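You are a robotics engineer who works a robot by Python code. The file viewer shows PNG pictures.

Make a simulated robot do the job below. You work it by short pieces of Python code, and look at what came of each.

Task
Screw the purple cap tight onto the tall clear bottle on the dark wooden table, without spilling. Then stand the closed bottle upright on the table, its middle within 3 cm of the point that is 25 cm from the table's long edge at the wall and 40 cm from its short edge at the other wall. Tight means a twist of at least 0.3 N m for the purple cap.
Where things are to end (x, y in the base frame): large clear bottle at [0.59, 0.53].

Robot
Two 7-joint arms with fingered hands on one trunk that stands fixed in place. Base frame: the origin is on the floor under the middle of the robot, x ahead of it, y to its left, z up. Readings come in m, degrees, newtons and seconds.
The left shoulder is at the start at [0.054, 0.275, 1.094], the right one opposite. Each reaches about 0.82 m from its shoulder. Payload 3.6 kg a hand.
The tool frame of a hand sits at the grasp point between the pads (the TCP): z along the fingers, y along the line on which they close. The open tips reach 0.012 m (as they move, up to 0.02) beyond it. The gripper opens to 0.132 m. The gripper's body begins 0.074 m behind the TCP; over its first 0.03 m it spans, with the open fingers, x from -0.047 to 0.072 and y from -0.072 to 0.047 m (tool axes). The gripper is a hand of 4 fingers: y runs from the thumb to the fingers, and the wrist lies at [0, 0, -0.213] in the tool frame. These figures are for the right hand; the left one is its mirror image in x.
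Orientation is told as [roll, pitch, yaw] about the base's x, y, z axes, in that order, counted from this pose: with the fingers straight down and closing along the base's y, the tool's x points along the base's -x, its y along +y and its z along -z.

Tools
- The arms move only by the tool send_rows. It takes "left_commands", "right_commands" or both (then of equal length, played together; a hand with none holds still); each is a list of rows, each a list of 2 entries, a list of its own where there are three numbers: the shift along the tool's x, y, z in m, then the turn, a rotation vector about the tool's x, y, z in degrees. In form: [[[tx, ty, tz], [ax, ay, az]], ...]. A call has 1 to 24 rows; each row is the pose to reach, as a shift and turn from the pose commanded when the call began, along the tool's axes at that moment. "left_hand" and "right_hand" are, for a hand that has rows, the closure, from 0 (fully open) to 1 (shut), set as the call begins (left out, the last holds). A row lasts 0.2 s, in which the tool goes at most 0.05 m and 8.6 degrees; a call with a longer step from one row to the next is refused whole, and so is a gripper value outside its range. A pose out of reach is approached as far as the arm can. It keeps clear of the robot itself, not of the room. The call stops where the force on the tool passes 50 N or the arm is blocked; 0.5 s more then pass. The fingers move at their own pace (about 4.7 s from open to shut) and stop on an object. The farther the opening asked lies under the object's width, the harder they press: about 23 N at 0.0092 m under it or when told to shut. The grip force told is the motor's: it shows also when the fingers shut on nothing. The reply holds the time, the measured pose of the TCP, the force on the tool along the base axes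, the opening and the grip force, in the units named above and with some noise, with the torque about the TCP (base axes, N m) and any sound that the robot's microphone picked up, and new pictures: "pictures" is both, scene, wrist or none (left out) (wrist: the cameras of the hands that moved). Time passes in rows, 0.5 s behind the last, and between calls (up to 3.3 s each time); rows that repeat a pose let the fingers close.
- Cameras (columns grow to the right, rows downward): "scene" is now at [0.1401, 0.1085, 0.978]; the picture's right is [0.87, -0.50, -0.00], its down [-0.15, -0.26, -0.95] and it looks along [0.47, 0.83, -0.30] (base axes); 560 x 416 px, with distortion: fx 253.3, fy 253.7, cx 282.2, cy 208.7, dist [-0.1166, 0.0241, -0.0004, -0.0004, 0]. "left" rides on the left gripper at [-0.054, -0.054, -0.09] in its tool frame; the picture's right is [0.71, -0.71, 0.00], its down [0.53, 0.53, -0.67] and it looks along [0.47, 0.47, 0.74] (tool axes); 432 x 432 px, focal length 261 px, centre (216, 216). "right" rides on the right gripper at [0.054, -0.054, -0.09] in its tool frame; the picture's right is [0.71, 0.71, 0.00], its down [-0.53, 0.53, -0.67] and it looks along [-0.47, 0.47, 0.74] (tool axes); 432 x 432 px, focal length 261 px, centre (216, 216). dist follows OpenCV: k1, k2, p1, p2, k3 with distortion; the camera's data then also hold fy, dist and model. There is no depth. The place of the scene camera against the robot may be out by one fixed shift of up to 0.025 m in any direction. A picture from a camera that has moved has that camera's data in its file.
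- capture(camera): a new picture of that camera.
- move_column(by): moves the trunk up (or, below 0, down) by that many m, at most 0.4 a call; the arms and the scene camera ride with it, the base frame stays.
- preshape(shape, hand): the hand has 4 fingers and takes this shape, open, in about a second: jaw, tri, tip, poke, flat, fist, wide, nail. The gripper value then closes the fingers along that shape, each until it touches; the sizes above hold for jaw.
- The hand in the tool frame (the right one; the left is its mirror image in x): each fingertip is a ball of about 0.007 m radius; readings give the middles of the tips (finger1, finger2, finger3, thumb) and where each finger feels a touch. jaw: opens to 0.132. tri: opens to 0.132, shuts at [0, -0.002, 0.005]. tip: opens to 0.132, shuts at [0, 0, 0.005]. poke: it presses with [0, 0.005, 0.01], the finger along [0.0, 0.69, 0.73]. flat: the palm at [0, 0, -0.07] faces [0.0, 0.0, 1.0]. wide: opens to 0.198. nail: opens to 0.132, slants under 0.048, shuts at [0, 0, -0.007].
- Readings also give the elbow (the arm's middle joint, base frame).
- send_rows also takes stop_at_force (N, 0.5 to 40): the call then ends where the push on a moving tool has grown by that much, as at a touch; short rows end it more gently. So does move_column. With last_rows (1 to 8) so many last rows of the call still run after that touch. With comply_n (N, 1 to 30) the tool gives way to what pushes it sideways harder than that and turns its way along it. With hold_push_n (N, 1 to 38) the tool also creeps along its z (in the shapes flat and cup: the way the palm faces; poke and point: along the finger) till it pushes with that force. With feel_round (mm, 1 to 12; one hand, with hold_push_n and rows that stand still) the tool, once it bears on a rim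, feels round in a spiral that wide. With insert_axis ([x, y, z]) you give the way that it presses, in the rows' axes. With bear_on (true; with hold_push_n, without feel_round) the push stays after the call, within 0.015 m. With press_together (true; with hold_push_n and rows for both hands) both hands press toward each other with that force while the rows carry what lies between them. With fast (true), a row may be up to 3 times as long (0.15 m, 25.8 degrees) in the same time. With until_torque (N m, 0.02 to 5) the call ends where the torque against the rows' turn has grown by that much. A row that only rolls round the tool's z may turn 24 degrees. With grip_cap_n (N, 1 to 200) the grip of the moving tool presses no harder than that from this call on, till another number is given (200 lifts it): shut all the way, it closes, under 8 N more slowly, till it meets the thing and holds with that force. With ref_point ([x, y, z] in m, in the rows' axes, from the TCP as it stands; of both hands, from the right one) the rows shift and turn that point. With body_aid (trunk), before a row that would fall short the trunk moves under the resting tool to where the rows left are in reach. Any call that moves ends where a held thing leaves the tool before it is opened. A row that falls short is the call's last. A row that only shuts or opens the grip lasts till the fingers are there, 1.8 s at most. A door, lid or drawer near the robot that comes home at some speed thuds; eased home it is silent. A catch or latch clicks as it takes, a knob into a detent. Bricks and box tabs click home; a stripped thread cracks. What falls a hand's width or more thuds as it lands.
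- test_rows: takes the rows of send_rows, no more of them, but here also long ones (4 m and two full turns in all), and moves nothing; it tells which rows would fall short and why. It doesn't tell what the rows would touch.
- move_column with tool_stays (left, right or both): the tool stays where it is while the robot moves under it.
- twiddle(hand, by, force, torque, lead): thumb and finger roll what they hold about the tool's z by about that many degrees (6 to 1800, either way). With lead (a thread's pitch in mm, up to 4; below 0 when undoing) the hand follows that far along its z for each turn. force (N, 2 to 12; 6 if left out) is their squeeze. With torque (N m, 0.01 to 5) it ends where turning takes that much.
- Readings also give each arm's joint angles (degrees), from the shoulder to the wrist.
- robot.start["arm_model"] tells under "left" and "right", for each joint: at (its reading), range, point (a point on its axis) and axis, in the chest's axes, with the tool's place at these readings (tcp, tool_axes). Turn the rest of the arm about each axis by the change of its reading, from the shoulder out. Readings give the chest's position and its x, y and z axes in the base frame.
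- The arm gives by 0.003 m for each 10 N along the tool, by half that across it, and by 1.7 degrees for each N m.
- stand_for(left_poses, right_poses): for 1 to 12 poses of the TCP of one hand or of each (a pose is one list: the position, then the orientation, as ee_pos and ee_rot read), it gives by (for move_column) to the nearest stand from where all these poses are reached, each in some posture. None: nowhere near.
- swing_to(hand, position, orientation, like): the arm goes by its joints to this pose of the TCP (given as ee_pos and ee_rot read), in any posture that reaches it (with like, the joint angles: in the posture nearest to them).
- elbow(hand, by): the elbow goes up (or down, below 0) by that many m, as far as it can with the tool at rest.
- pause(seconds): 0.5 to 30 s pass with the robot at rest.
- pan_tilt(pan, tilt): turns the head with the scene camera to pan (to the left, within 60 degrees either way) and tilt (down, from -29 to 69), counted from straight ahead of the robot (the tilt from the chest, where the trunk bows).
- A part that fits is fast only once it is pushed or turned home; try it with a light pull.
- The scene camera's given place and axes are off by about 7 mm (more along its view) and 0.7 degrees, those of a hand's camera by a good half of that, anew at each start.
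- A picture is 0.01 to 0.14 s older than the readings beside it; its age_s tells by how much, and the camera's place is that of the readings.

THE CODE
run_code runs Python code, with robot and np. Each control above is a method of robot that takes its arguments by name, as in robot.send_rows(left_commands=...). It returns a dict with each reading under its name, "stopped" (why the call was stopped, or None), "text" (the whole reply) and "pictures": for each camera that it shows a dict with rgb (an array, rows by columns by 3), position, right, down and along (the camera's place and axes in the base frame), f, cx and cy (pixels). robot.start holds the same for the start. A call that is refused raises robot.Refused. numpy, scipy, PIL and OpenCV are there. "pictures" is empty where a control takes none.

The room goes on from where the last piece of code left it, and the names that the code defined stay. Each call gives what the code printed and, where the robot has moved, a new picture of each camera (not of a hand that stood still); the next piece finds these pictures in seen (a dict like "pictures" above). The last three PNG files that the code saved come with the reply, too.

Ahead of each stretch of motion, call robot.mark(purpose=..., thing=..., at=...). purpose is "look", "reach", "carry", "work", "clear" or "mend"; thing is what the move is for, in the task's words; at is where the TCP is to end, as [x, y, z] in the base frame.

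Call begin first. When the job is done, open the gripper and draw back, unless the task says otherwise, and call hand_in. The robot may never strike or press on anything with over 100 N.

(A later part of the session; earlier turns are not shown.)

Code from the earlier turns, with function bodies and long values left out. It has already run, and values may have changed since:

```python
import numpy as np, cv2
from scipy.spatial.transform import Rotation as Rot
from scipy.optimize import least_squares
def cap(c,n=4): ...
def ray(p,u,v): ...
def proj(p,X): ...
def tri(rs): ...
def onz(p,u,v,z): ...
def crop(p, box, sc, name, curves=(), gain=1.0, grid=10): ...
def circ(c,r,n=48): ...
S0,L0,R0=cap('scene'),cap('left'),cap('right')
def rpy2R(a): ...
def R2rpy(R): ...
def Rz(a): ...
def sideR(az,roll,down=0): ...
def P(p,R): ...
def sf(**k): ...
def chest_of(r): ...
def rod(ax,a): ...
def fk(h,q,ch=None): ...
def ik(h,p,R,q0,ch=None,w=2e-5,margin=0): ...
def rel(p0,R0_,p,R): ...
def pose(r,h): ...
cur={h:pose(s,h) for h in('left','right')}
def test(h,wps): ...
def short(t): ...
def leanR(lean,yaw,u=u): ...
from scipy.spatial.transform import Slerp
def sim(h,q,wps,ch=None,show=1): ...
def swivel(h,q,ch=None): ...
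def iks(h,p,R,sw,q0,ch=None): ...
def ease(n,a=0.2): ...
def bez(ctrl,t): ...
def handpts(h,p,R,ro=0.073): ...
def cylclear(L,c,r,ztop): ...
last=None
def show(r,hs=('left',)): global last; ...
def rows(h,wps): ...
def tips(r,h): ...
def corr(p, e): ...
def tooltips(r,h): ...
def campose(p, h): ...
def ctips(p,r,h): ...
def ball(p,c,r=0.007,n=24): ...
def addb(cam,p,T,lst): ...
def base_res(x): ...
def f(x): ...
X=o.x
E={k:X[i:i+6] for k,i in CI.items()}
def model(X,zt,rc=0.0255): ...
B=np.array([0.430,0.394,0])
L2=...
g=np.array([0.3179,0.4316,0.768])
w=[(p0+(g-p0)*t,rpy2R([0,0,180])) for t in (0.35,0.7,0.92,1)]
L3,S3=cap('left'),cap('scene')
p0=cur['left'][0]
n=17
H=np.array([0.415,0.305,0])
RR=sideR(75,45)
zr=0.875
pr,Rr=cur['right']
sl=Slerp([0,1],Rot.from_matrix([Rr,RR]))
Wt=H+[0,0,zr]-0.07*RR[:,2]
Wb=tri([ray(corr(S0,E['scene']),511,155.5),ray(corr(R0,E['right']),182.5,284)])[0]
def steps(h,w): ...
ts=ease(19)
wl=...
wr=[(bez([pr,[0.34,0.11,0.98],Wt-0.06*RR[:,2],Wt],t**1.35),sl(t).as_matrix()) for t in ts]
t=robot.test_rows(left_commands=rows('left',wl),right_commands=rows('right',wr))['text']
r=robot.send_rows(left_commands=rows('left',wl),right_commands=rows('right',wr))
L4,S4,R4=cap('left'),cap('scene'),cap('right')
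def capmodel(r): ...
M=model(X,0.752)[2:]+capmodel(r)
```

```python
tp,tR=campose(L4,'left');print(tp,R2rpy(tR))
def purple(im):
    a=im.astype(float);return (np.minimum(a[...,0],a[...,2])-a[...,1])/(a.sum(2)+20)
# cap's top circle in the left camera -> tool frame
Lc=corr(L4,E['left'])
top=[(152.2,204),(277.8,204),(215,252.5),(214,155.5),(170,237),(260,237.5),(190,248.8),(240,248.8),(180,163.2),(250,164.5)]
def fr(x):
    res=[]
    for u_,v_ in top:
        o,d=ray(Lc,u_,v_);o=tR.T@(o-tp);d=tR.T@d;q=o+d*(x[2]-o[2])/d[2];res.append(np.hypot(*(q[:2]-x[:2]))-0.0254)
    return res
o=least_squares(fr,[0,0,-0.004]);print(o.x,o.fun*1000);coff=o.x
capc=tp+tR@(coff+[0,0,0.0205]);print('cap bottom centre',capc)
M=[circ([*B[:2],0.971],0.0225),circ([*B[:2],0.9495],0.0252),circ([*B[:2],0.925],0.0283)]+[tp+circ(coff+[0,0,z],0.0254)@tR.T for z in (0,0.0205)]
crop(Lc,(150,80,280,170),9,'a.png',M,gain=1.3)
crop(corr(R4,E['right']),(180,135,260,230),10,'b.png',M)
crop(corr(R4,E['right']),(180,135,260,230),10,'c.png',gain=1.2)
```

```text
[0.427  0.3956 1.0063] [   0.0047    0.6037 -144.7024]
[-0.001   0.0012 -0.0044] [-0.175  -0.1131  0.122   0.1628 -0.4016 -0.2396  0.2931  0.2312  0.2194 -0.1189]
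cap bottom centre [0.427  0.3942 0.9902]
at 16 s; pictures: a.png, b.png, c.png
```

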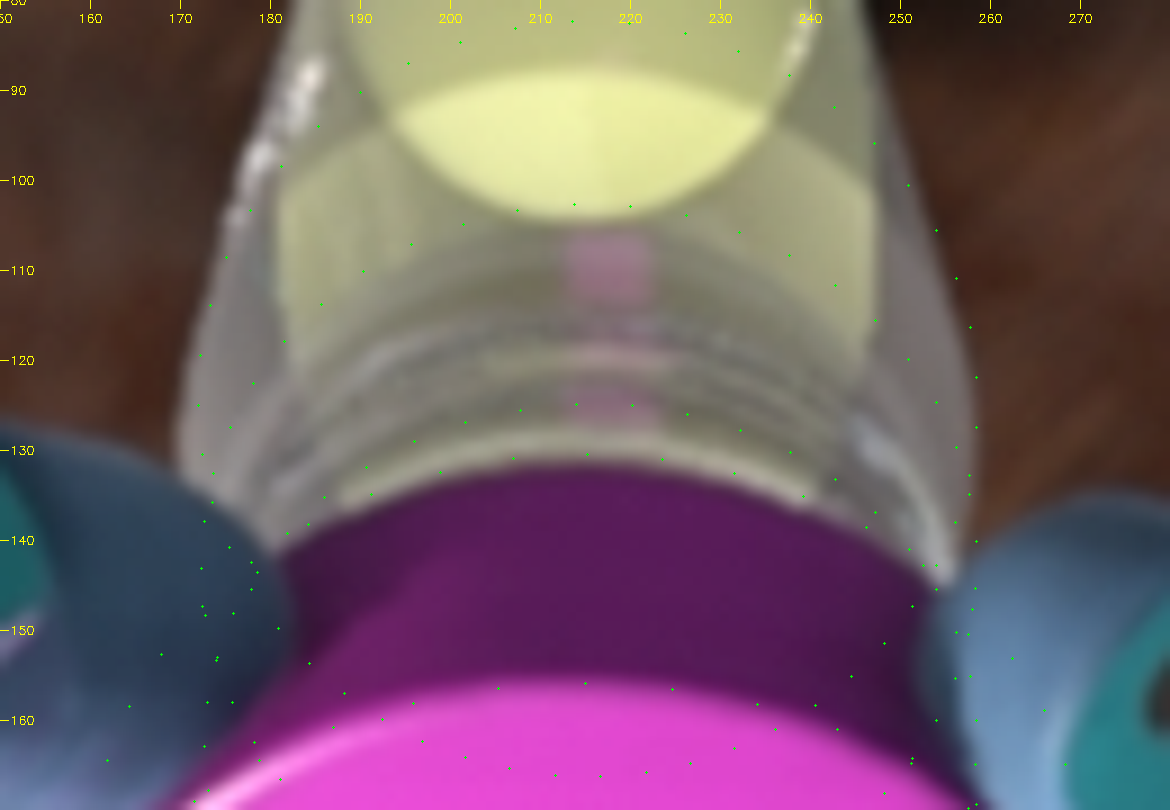

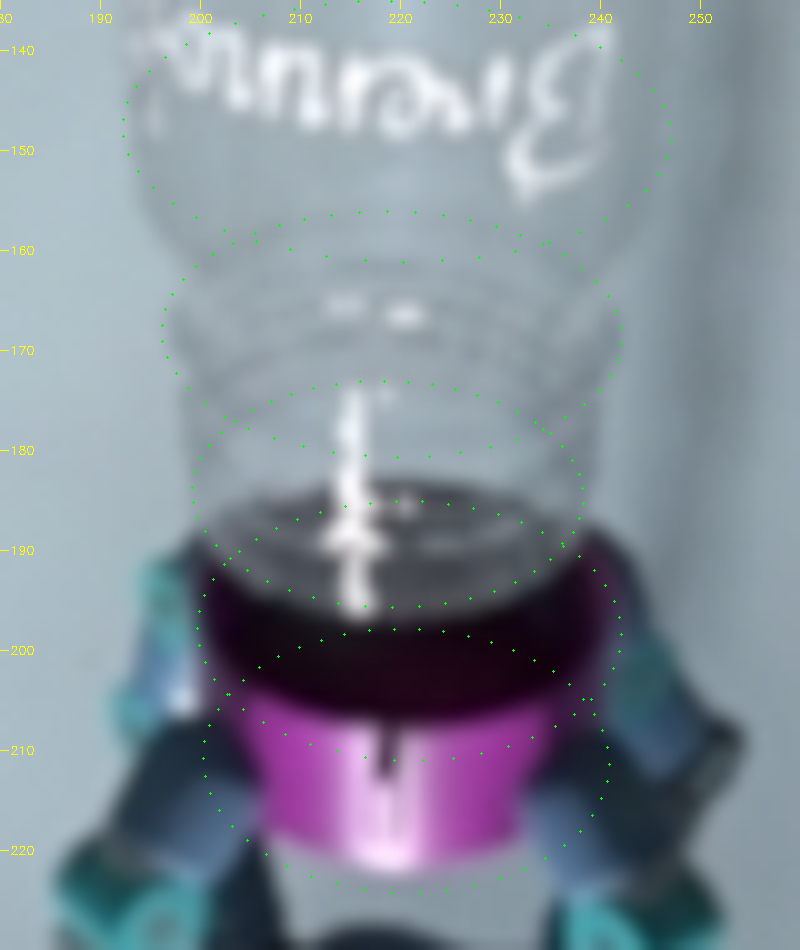

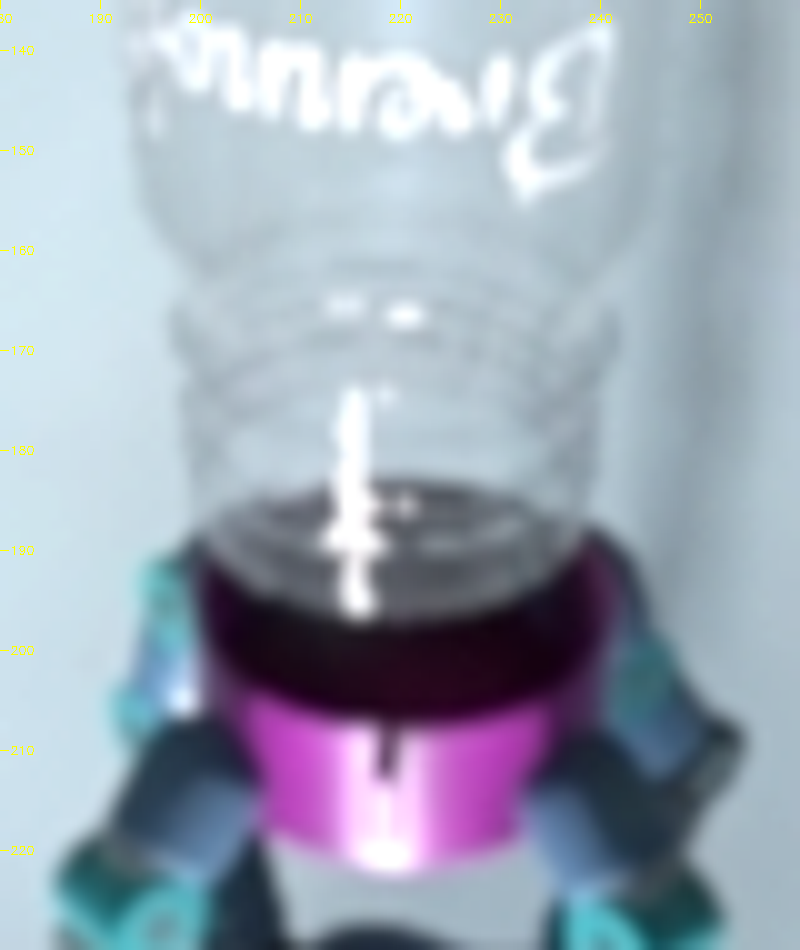

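```python
p0,R0c=cur['left'];Rl=rpy2R([0,0,215.4])
w=[(p0+[0.0016,0,-0.004],Rl),(p0+[0.0024,0,-0.008],Rl),(p0+[0.0024,0,-0.011],Rl)]+[(p0+[0.0024,0,-0.011-0.0015*i],Rl) for i in range(1,16)]
robot.mark(purpose='carry',thing='purple cap',at=[0.430,0.395,0.978])
r=robot.send_rows(left_commands=rows('left',w),stop_at_force=2.5);show(r)
L5,S5,R5=cap('left'),cap('scene'),cap('right');r5=r
crop(corr(S5,E['scene']),(325,90,415,180),10,'a.png',M[:3],gain=1.2)
crop(corr(R5,E['right']),(180,120,260,215),10,'b.png',M[:3])
```

```text
t 19.5 stopped stopped in row 17 (left hand): the force on the tool changed by as much as was asked; the commanded pose now lies on the row's line, as far along as the tool got chest [0.0138, 0.0008, 1.07]
  left ee_pos [0.4305, 0.395, 0.9784]
  left ee_rot [0.0, -0.3, -144.6]
  left contact_force [-0.6, 1.4, 0.4]
  left moment [0.01, 0.03, -0.03]
  left opening 0.046
  left grasp_force 23.2
  left fingertips [[-0.0298, -0.0007, 0.0042], [-0.0002, 0.0312, 0.0059], [0.0282, 0.0004, 0.0036], [-0.0003, -0.0269, 0.0046]]
  left joint angles [114.9, 88.7, -105.8, 106.1, -68.0, 82.8, 159.6]
  left elbow [0.1783, 0.5347, 1.2203]
  elbow y-x 0.356 swivel 71
  * left_touch [[-0.0257, -0.0002, 0.0038], [-0.0004, 0.0265, 0.0055], [0.025, -0.0008, 0.004], [0.0001, -0.0246, 0.0048]]
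  * left joints allow a turn about the tool's z of [330.0, -10.0]
  * stopped in row 17 (left hand) the force on the tool changed by as much as was asked; the commanded pose now lies on the row's line, as far along as the tool got
at 20 s; pictures: scene, left, a.png, b.png
```

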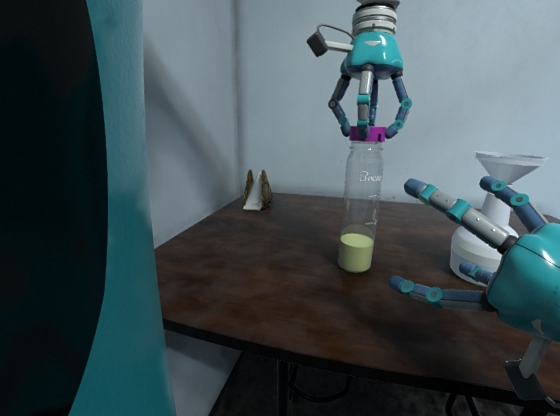

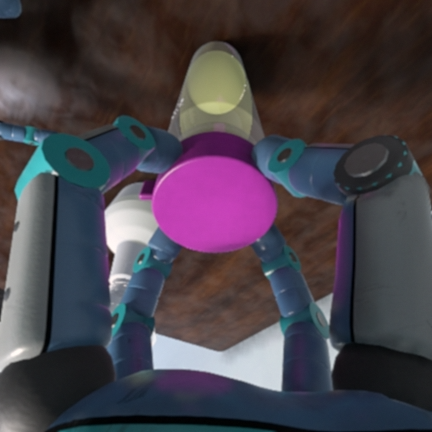

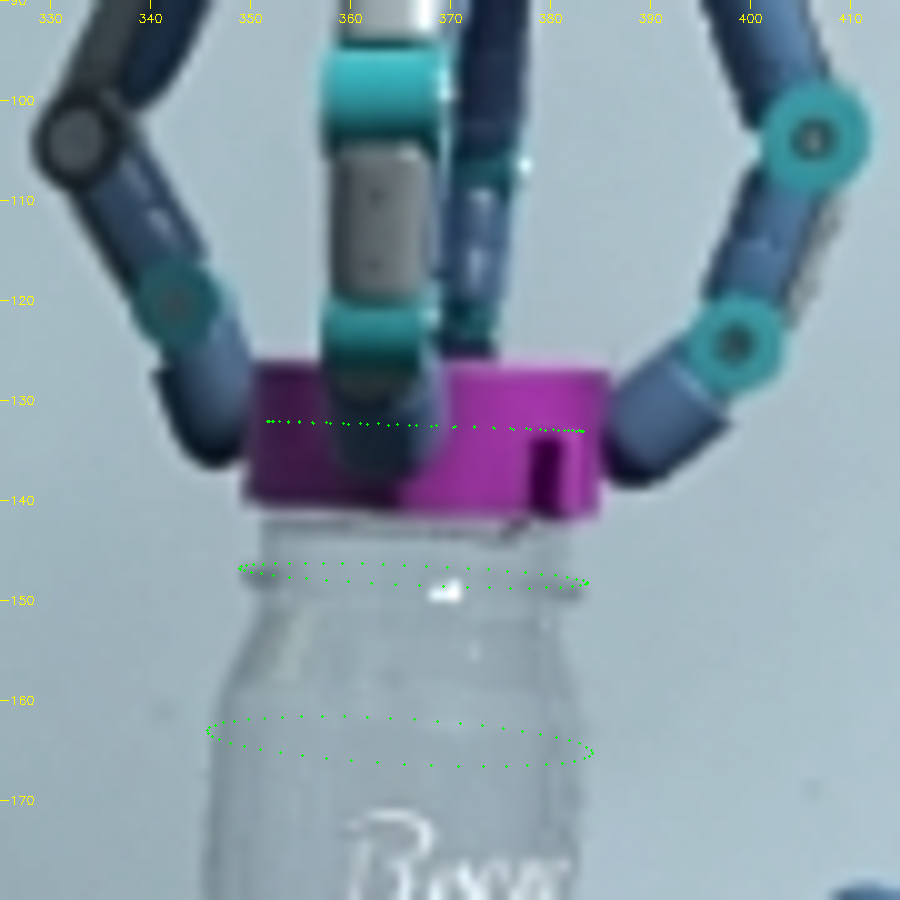

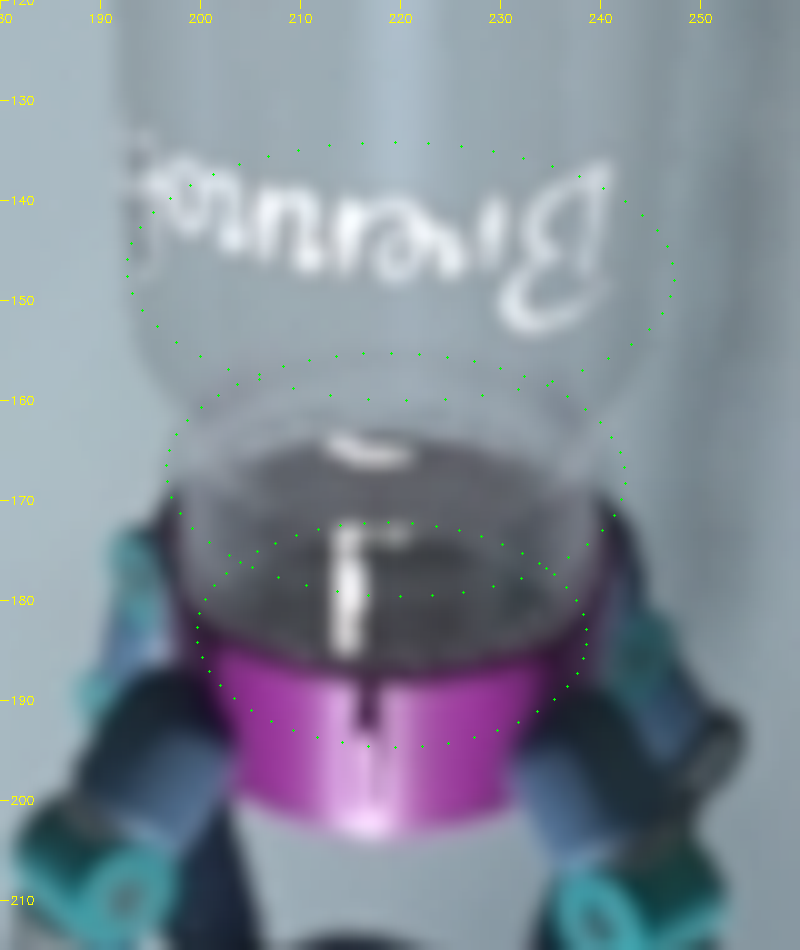

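```python
robot.mark(purpose='work',thing='purple cap',at=[0.430,0.394,0.975])
ang=[8,22]+[22+21*i for i in range(1,14)]+[310,318]
rw=[[[0,0,0],[0,0,float(a)]] for a in ang]
try:
    r=robot.send_rows(left_commands=rw,hold_push_n=6,until_torque=0.25,ref_point=[-0.001,0.0013,0])
except robot.Refused as e:
    print('refused',e);r=None
if r:
    show(r)
    L6,S6,R6=cap('left'),cap('scene'),cap('right');r6=r
    crop(corr(S6,E['scene']),(315,100,425,280),6,'a.png',M[:3]+model(X,0.752)[2:4],gain=1.2)
    crop(corr(R6,E['right']),(180,120,260,215),10,'b.png',M[:3])
```

```text
t 23.6 stopped None chest [0.0138, 0.0006, 1.07]
  left ee_pos [0.4298, 0.3948, 0.9753]
  left ee_rot [0.1, -0.1, -102.4]
  left contact_force [0.9, -0.9, 4.0]
  left moment [-0.01, -0.02, 0.05]
  left opening 0.0465
  left grasp_force 23.3
  left fingertips [[-0.0298, -0.0007, 0.0042], [0.0, 0.0308, 0.0038], [0.0282, 0.0004, 0.0036], [-0.0003, -0.0269, 0.0046]]
  left joint angles [88.1, 88.8, -72.0, 106.7, -74.0, 92.3, -154.4]
  left elbow [0.1837, 0.5504, 1.1697]
  elbow y-x 0.367 swivel 83
  * left_touch [[-0.027, -0.0002, 0.0044], [0.0003, 0.0277, 0.0041], [0.0247, 0.0002, 0.0037], [-0.0004, -0.0242, 0.0049]]
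  * left joints allow a turn about the tool's z of [10.0, -330.0]
at 24 s; pictures: scene, left, a.png, b.png
```

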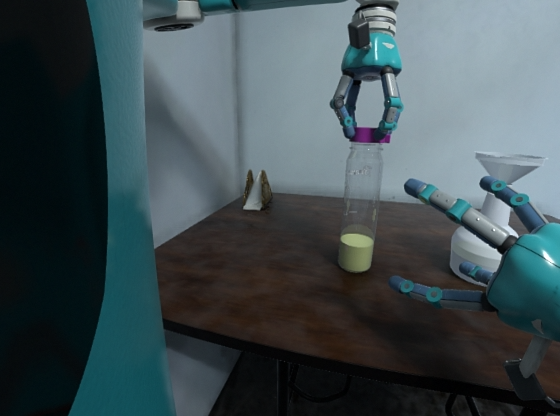

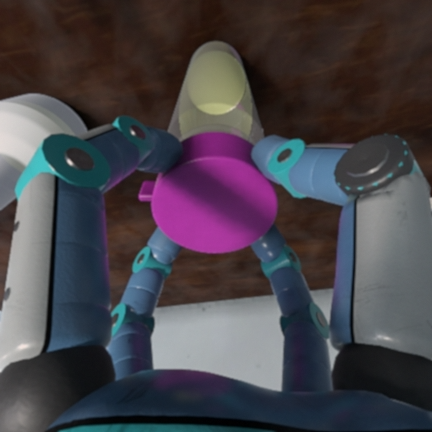

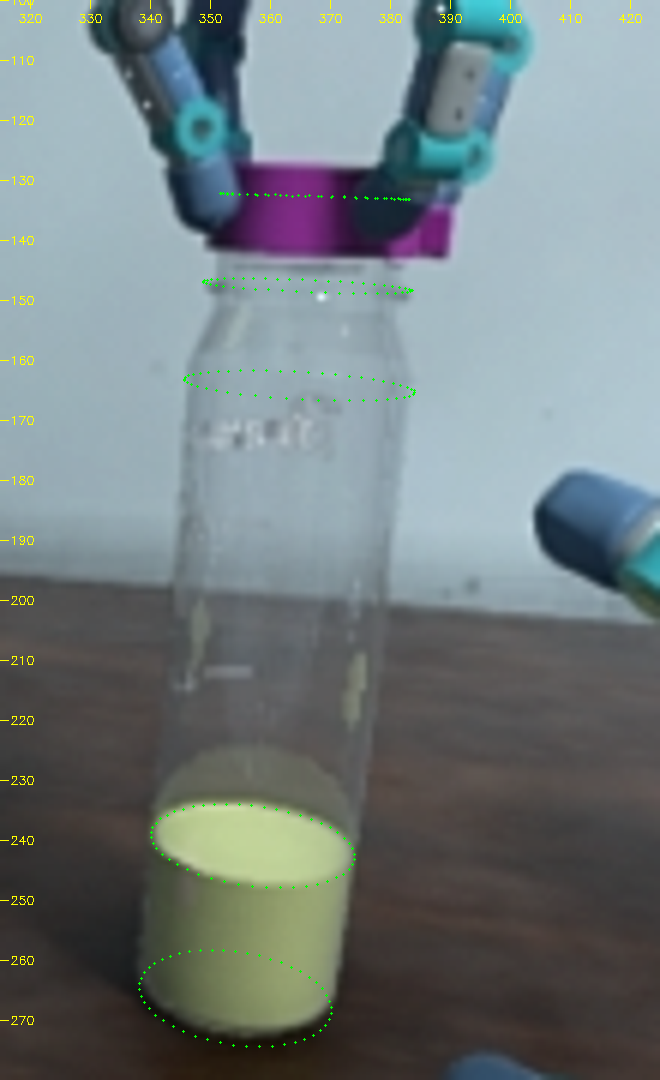

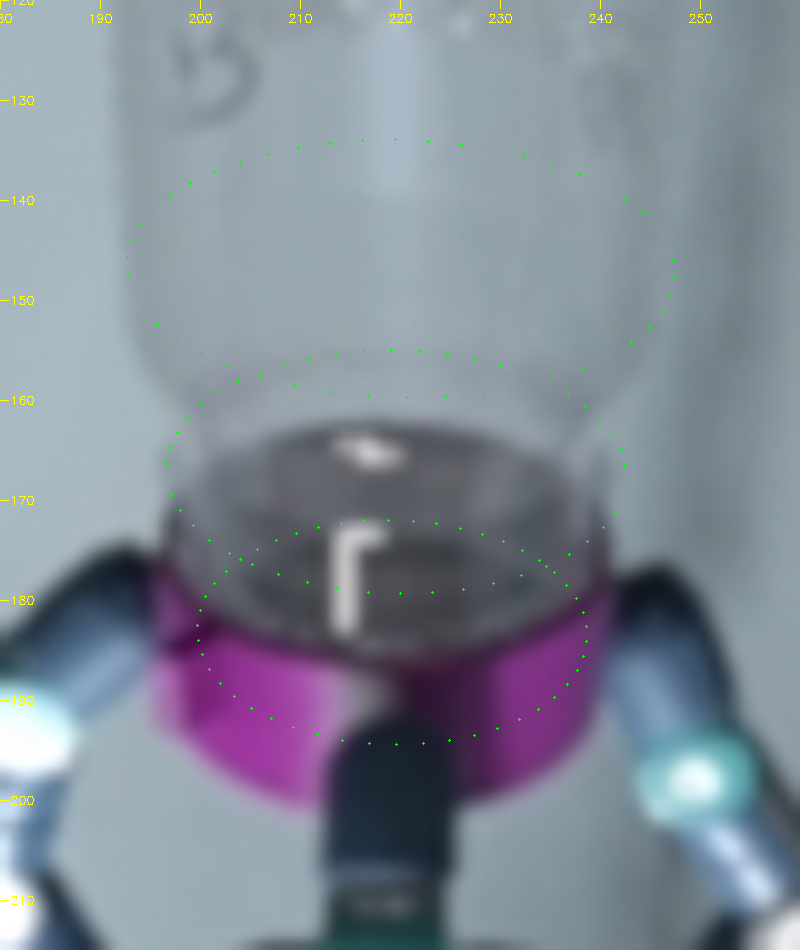

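```python
robot.mark(purpose='carry',thing='tall clear bottle',at=[0.415,0.305,0.982])
r=robot.send_rows(left_commands=[[[0,0,-z],[0,0,0]] for z in (0.002,0.0045,0.007,0.007,0.007)]);show(r)
L7,S7,R7=cap('left'),cap('scene'),cap('right');r7=r
crop(corr(S7,E['scene']),(315,100,425,280),6,'a.png',M[:3]+model(X,0.752)[2:4],gain=1.2)
```

```text
t 25.1 stopped None chest [0.0141, 0.0009, 1.07]
  left ee_pos [0.4294, 0.3941, 0.9805]
  left ee_rot [-0.2, -0.1, -102.4]
  left contact_force [0.0, -1.2, -1.2]
  left moment [0.02, 0.01, -0.03]
  left opening 0.0463
  left grasp_force 23.2
  left fingertips [[-0.0298, -0.0007, 0.0042], [0.0001, 0.0313, 0.0056], [0.0282, 0.0004, 0.0036], [-0.0003, -0.0269, 0.0046]]
  left joint angles [88.5, 88.8, -71.7, 106.6, -73.7, 93.1, -154.3]
  left elbow [0.186, 0.549, 1.1685]
  elbow y-x 0.363 swivel 83
  * left_mean force [0.03, -0.08, -1.86]
  * left_touch [[-0.0256, 0.0, 0.0046], [0.0004, 0.0266, 0.0048], [0.0249, -0.0002, 0.004], [-0.0003, -0.0243, 0.0044]]
  * right_mean force [0.02, -0.08, -0.38]
  * left joints allow a turn about the tool's z of [10.0, -330.0]
at 25 s; pictures: scene, left, a.png
```

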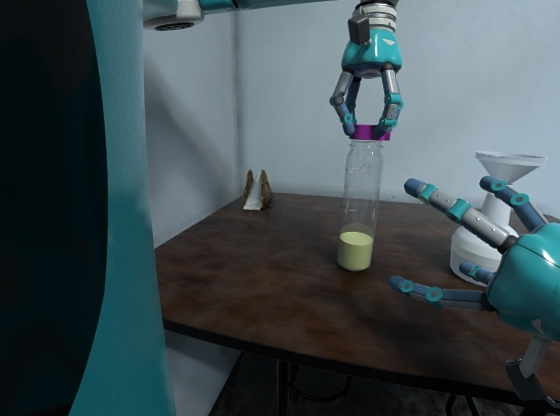

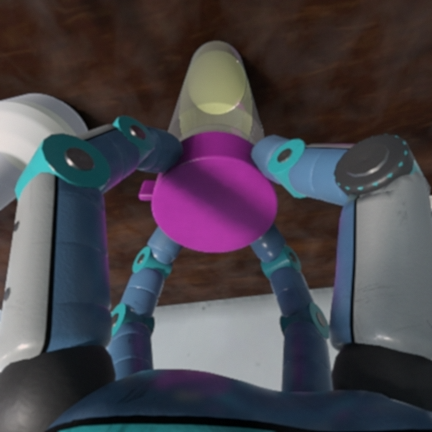

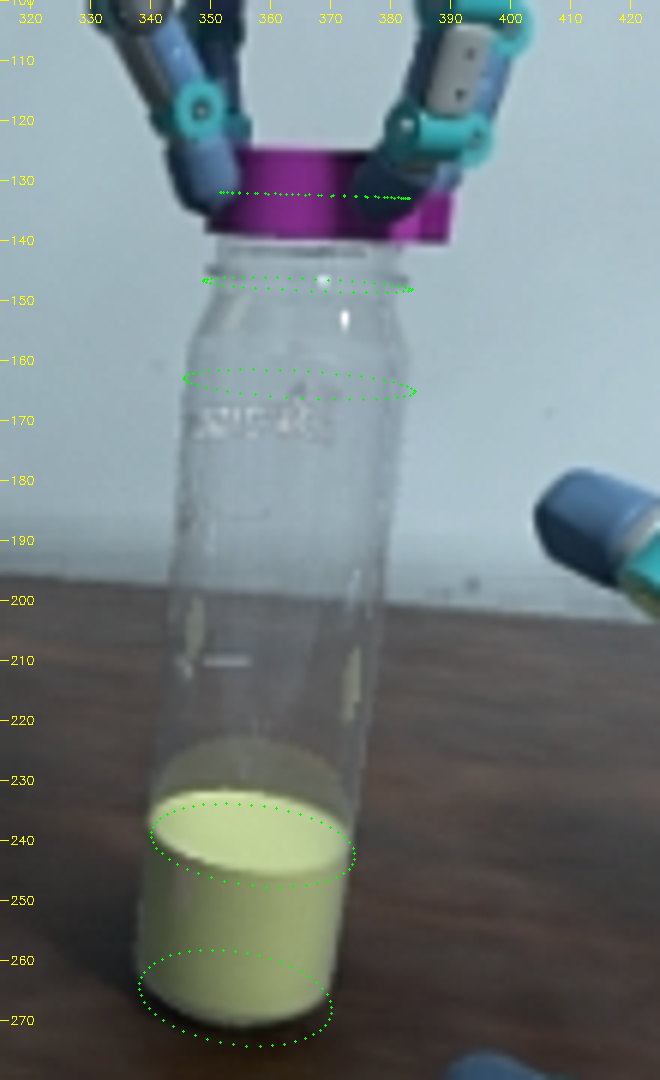

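```python
ref=np.array([-0.0009,0.0015,0])
p0,Rc=cur['left'];c0=p0+Rc@ref
ts=ease(18)
RL0=rpy2R([0,0,-102.4])
lrows=[[[float(v) for v in RL0.T@((np.r_[H[:2],c0[2]]-c0)*t+[0,0,0.006*np.sin(np.pi*t)])],[0,0,float(-298*t)]] for t in ts]
pr=cur['right'][0];Gr=H+[0,0,zr]-0.003*RR[:,2]
wr=[(pr+(Gr-pr)*t,RR) for t in ts]
print(np.diff(ts).max()*298)
t=robot.test_rows(left_commands=lrows,right_commands=rows('right',wr))['text'];print(t)
assert t.startswith('every')
r=robot.send_rows(left_commands=lrows,right_commands=rows('right',wr),right_hand=0.1,fast=True);show(r,('left','right'))
L8,S8,R8=cap('left'),cap('scene'),cap('right');r8=r
def botmodel(r):
    p,R=pose(r,'left');return [p+circ(ref+[0,0,z],rr)@R.T for z,rr in ((-0.0045,0.0254),(0.016,0.0254),(0.06,0.0283),(0.175,0.0275),(0.222,0.025))]
crop(corr(S8,E['scene']),(360,100,520,320),5,'a.png',botmodel(r)+[ball(S8,c) for c in tips(r,'right')],gain=1.2)
crop(corr(R8,E['right']),(20,0,412,330),3,'b.png',botmodel(r),grid=20)
```

```text
19.434782608695674
every row is in reach
left fingertips at the last pose, as now bent (base frame): [[0.384, 0.299, 0.976], [0.422, 0.277, 0.975], [0.441, 0.314, 0.976], [0.406, 0.333, 0.975]]
right fingertips at the last pose, as now bent (base frame): [[0.366, 0.321, 0.825], [0.366, 0.321, 0.927], [0.465, 0.295, 0.927], [0.465, 0.295, 0.824]]
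t 29.9 stopped None chest [0.0141, 0.0009, 1.07]
  left ee_pos [0.4145, 0.3072, 0.979]
  left ee_rot [0.1, -0.2, -164.8]
  left contact_force [0.4, -1.2, -1.8]
  left moment [-0.03, 0.0, -0.02]
  left opening 0.0463
  left grasp_force 22.9
  left fingertips [[-0.0298, -0.0007, 0.0042], [0.0001, 0.0313, 0.0056], [0.0282, 0.0004, 0.0036], [-0.0003, -0.0269, 0.0046]]
  left joint angles [107.3, 81.7, -90.4, 114.6, -68.9, 84.8, 157.3]
  left elbow [0.2157, 0.5174, 1.2049]
  elbow y-x 0.302 swivel 75
  right ee_pos [0.4152, 0.3026, 0.876]
  right ee_rot [90.0, -45.1, -15.2]
  right contact_force [-0.3, -0.5, -0.2]
  right moment [0.02, -0.02, 0.0]
  right opening 0.1178
  right grasp_force 0.0
  right fingertips [[0.0659, -0.0005, 0.0047], [-0.0003, 0.0661, 0.0052], [-0.0659, 0.0001, 0.0057], [-0.0002, -0.066, 0.0044]]
  right joint angles [56.8, -6.1, -64.7, 69.5, -4.7, -3.6, 4.8]
  right elbow [0.2772, -0.1831, 0.8857]
  * left_touch [[-0.0263, -0.0001, 0.0044], [0.0002, 0.0266, 0.0054], [0.0251, -0.0002, 0.0038], [-0.0004, -0.0233, 0.005]]
  * left joints allow a turn about the tool's z of [330.0, -10.0]
  * right joints allow a turn about the tool's z of [110.0, -230.0]
at 30 s; pictures: scene, right, left, a.png, b.png
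```

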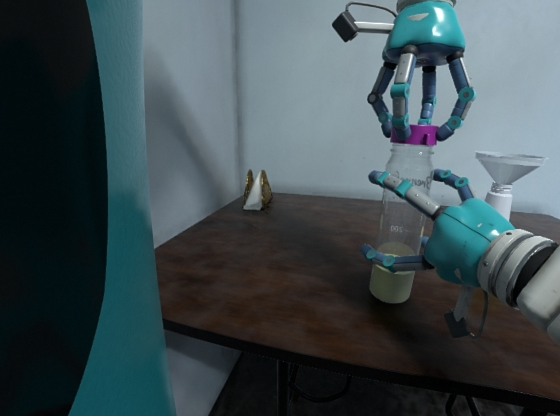

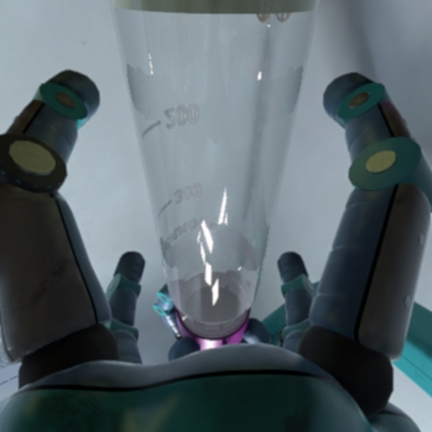

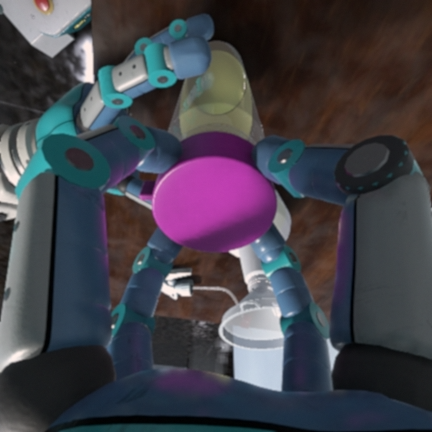

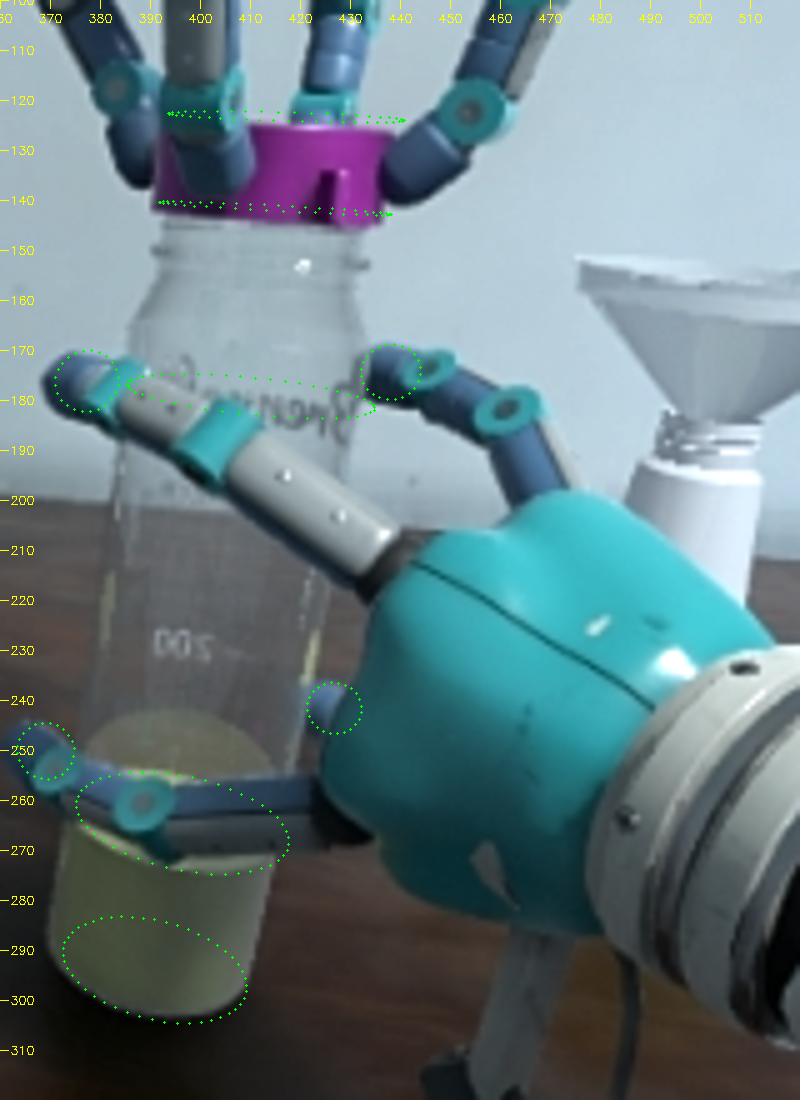

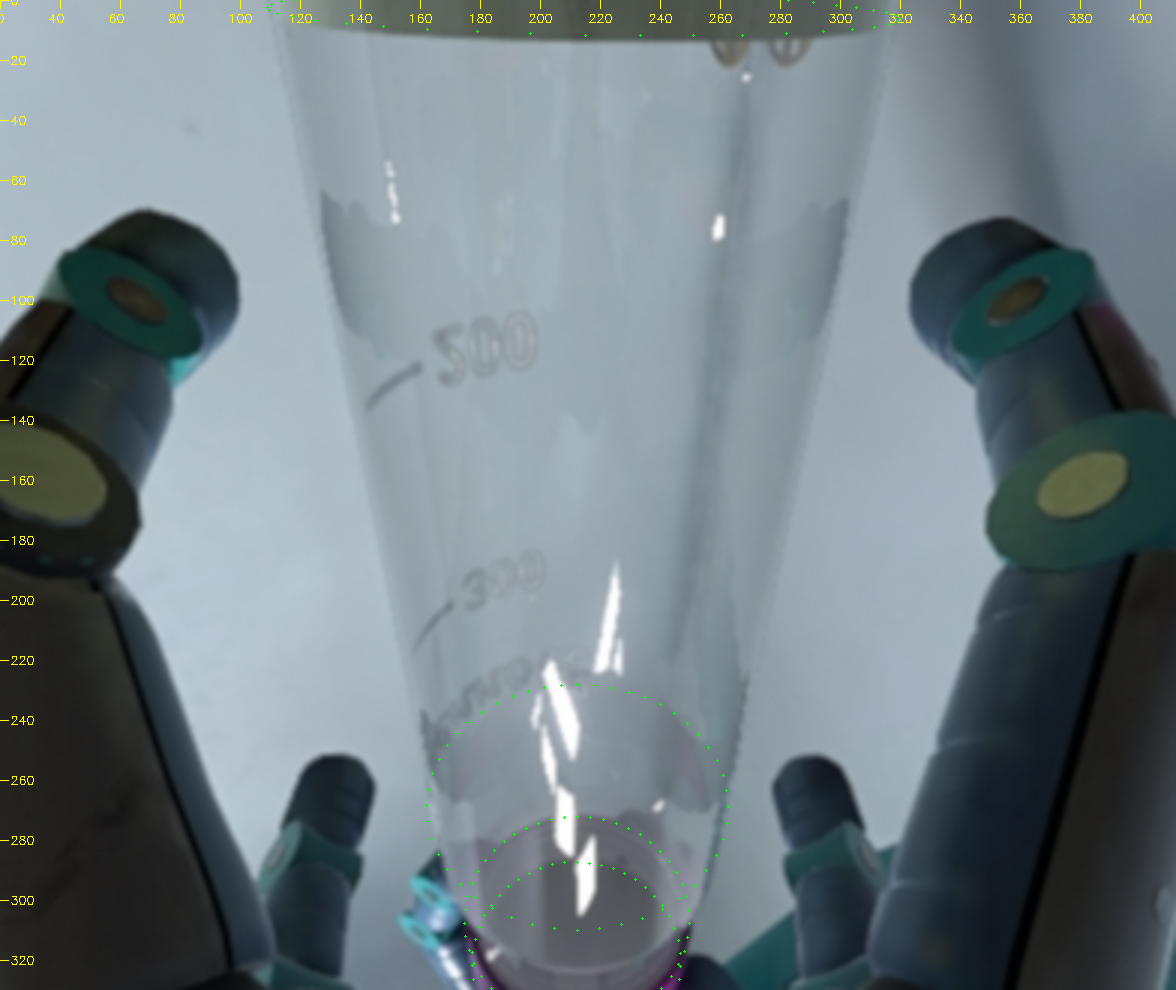

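```python
robot.mark(purpose='reach',thing='tall clear bottle',at=[0.415,0.303,0.876])
r=robot.send_rows(right_commands=[[[0,0,0],[0,0,0]]],right_hand=1.0);show(r,('left','right'))
L9,S9,R9=cap('left'),cap('scene'),cap('right');r9=r
crop(corr(S9,E['scene']),(360,100,520,320),5,'a.png',botmodel(r),gain=1.2)
```

```text
t 32.6 stopped None chest [0.0141, 0.0009, 1.07]
  left ee_pos [0.4146, 0.307, 0.9791]
  left ee_rot [0.2, -0.1, -164.8]
  left contact_force [-0.5, -0.2, -1.4]
  left moment [-0.04, -0.02, 0.01]
  left opening 0.0463
  left grasp_force 23.4
  left fingertips [[-0.0298, -0.0007, 0.0042], [0.0001, 0.0313, 0.0056], [0.0282, 0.0004, 0.0036], [-0.0003, -0.0269, 0.0046]]
  left joint angles [107.3, 81.8, -90.3, 114.6, -68.9, 84.7, 157.4]
  left elbow [0.2157, 0.5174, 1.2049]
  elbow y-x 0.302 swivel 75
  right ee_pos [0.4153, 0.3027, 0.876]
  right ee_rot [90.0, -45.1, -15.2]
  right contact_force [-0.1, 0.6, 0.5]
  right moment [-0.02, -0.02, -0.04]
  right opening 0.0724
  right grasp_force 22.9
  right fingertips [[0.0423, 0.0001, 0.0045], [-0.0001, 0.0431, 0.0044], [-0.0424, -0.0002, 0.005], [0.0002, -0.0434, 0.0056]]
  right joint angles [56.8, -6.1, -64.7, 69.5, -4.7, -3.7, 4.8]
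  right elbow [0.2772, -0.1831, 0.8857]
  * left_mean force [0.25, -0.04, -1.55]
  * left_touch [[-0.0256, -0.0001, 0.0036], [-0.0002, 0.0277, 0.0047], [0.0253, 0.0001, 0.0039], [-0.0001, -0.0245, 0.0042]]
  * right_mean force [-0.04, 0.04, 0.08]
  * right_touch [[0.0394, -0.0019, 0.0049], [-0.0022, 0.0416, 0.0053], [-0.0405, 0.002, 0.0048], [0.0024, -0.0419, 0.0047]]
  * right joints allow a turn about the tool's z of [110.0, -230.0]
at 33 s; pictures: scene, right, a.png
```

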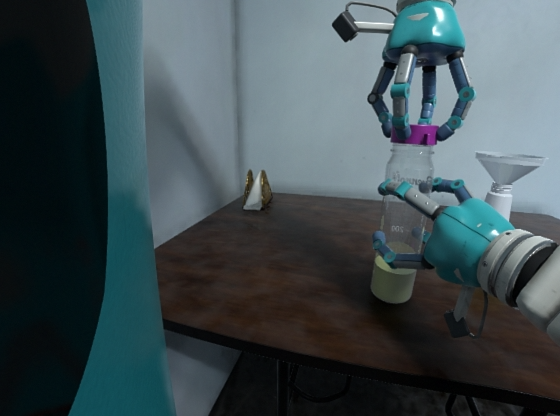

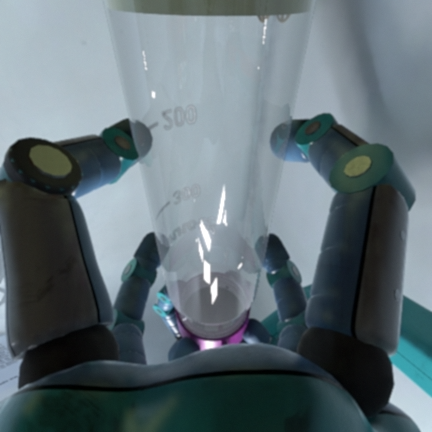

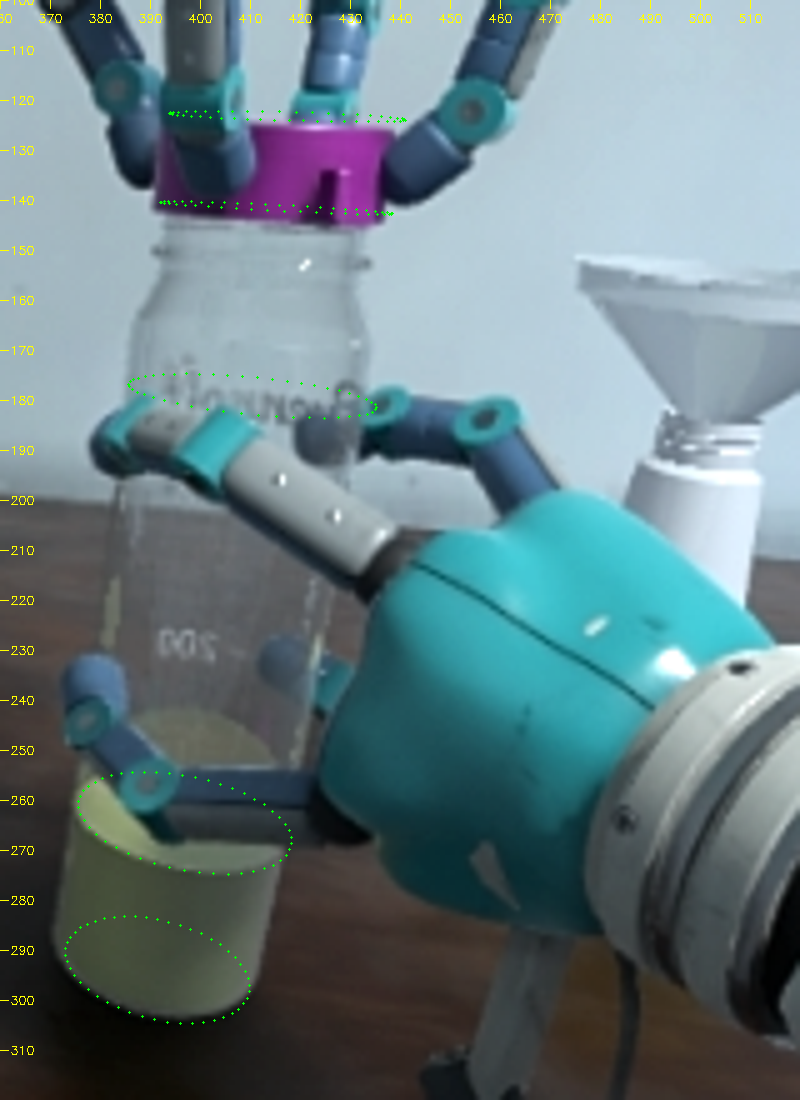

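```python
robot.mark(purpose='work',thing='purple cap',at=[0.415,0.306,0.974])
ang=np.cumsum([7]+[13]*9+[8]*14)
r=robot.send_rows(left_commands=[[[0,0,0],[0,0,float(a)]] for a in ang],hold_push_n=2,until_torque=0.35,ref_point=[float(v) for v in ref]);show(r,('left','right'))
L10,S10,R10=cap('left'),cap('scene'),cap('right');r10=r
crop(corr(S10,E['scene']),(360,100,520,320),5,'a.png',gain=1.2)
crop(R10,(20,0,412,360),2,'b.png',grid=20)
```

```text
t 37.9 stopped None chest [0.0141, 0.0009, 1.07]
  left ee_pos [0.4117, 0.305, 0.9764]
  left ee_rot [-0.2, -0.2, -40.6]
  left contact_force [0.4, -0.2, -0.5]
  left moment [-0.05, -0.05, 0.02]
  left opening 0.0463
  left grasp_force 23.3
  left fingertips [[-0.0298, -0.0007, 0.0042], [-0.0003, 0.0312, 0.0038], [0.0284, 0.0001, 0.0056], [-0.0003, -0.0269, 0.0046]]
  left joint angles [87.0, 79.4, -64.5, 115.0, -74.2, 94.8, -74.3]
  left elbow [0.2295, 0.5266, 1.163]
  elbow y-x 0.297 swivel 87
  right ee_pos [0.415, 0.303, 0.8759]
  right ee_rot [90.0, -45.1, -15.2]
  right contact_force [-1.1, 0.8, -0.4]
  right moment [-0.06, -0.06, -0.01]
  right opening 0.0724
  right grasp_force 22.9
  right fingertips [[0.0423, 0.0001, 0.0045], [-0.0001, 0.0431, 0.0044], [-0.0424, -0.0002, 0.005], [0.0002, -0.0434, 0.0056]]
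  right joint angles [56.9, -6.1, -64.7, 69.5, -4.7, -3.8, 4.7]
  right elbow [0.2758, -0.1805, 0.8853]
  * left_touch [[-0.0261, 0.0005, 0.0044], [-0.0001, 0.0271, 0.003], [0.0248, -0.0002, 0.005], [0.0006, -0.0243, 0.0048]]
  * right_touch [[0.0394, -0.0026, 0.005], [-0.0014, 0.0417, 0.0053], [-0.0402, 0.0024, 0.0053], [0.0011, -0.0411, 0.0044]]
  * left joints allow a turn about the tool's z of [100.0, -250.0]
at 38 s; pictures: scene, left, a.png, b.png
```

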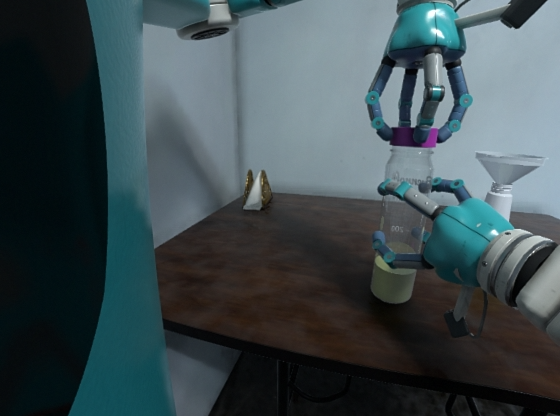

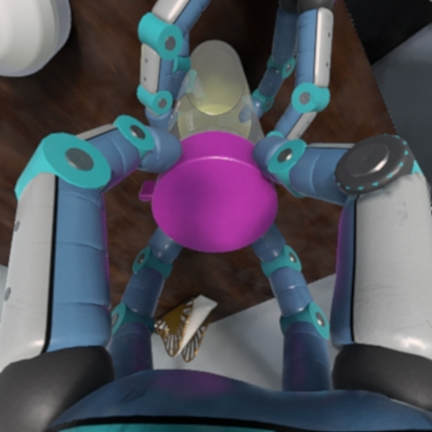

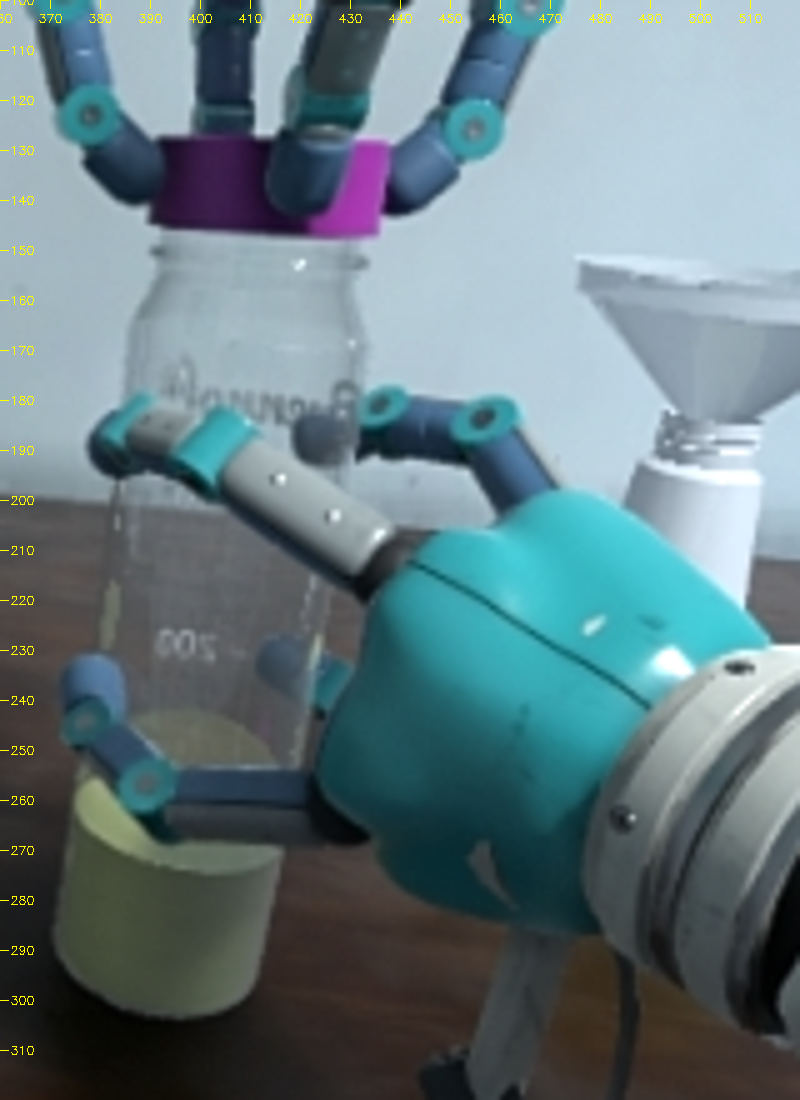

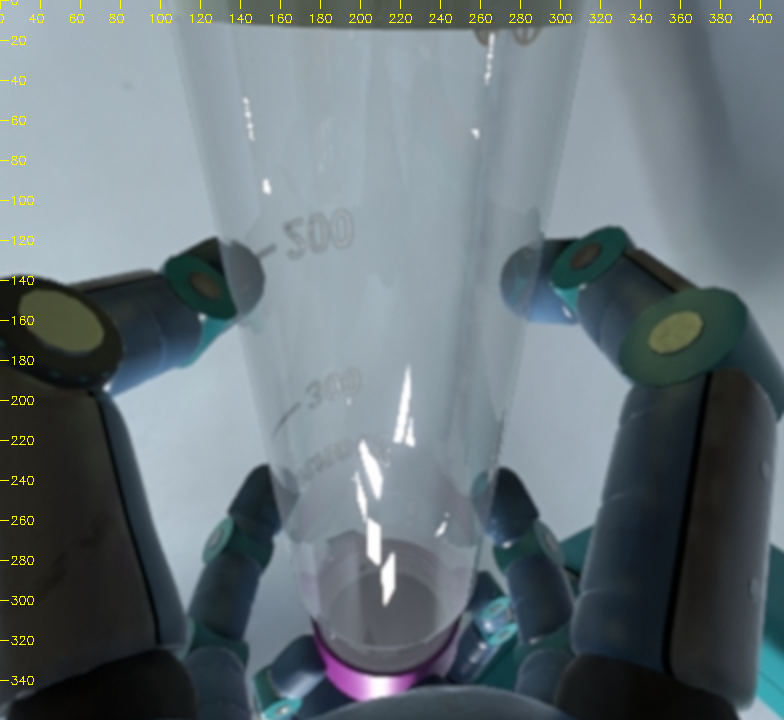

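```python
ang=np.cumsum([7]*13)
r=robot.send_rows(left_commands=[[[0,0,0],[0,0,float(a)]] for a in ang],hold_push_n=2,until_torque=0.38,ref_point=[float(v) for v in ref]);show(r,('left','right'))
L11,S11,R11=cap('left'),cap('scene'),cap('right');r11=r
crop(corr(S11,E['scene']),(360,100,520,320),5,'a.png',gain=1.2)
crop(R11,(20,0,412,360),2,'b.png',grid=20)
```

```text
t 41.1 stopped stopped in row 13 (left hand): the torque grew by the amount asked; the commanded pose is now the measured one chest [0.0141, 0.0009, 1.07]
  left ee_pos [0.4125, 0.3068, 0.9757]
  left ee_rot [0.2, -0.2, -122.3]
  left contact_force [0.9, 1.3, 0.0]
  left moment [0.06, -0.05, 0.06]
  left opening 0.0463
  left grasp_force 23.0
  left fingertips [[-0.0304, 0.0006, 0.005], [-0.0003, 0.0312, 0.0038], [0.0284, 0.0001, 0.0056], [-0.0003, -0.0269, 0.0046]]
  left joint angles [80.6, 77.8, -56.4, 114.7, -76.1, 98.5, -155.6]
  left elbow [0.2347, 0.5291, 1.1406]
  elbow y-x 0.294 swivel 91
  right ee_pos [0.4145, 0.3027, 0.8758]
  right ee_rot [90.1, -45.0, -16.0]
  right contact_force [-0.9, -0.4, -0.3]
  right moment [0.02, -0.06, -0.13]
  right opening 0.0724
  right grasp_force 23.0
  right fingertips [[0.0423, 0.0001, 0.0045], [-0.0001, 0.0431, 0.0044], [-0.0424, -0.0002, 0.005], [0.0002, -0.0434, 0.0056]]
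  right joint angles [55.9, -6.6, -64.1, 69.7, -5.5, -4.7, 4.2]
  right elbow [0.2738, -0.1805, 0.8821]
  * left_touch [[-0.0256, 0.0003, 0.0035], [0.0003, 0.0275, 0.0044], [0.0253, -0.0003, 0.005], [0.0, -0.0239, 0.0051]]
  * right_touch [[0.0396, -0.0015, 0.0055], [-0.0025, 0.0415, 0.0055], [-0.0413, 0.0018, 0.0052], [0.0021, -0.0411, 0.0053]]
  * left joints allow a turn about the tool's z of [10.0, -330.0]
  * stopped in row 13 (left hand) the torque grew by the amount asked; the commanded pose is now the measured one
at 41 s; pictures: scene, left, a.png, b.png
```

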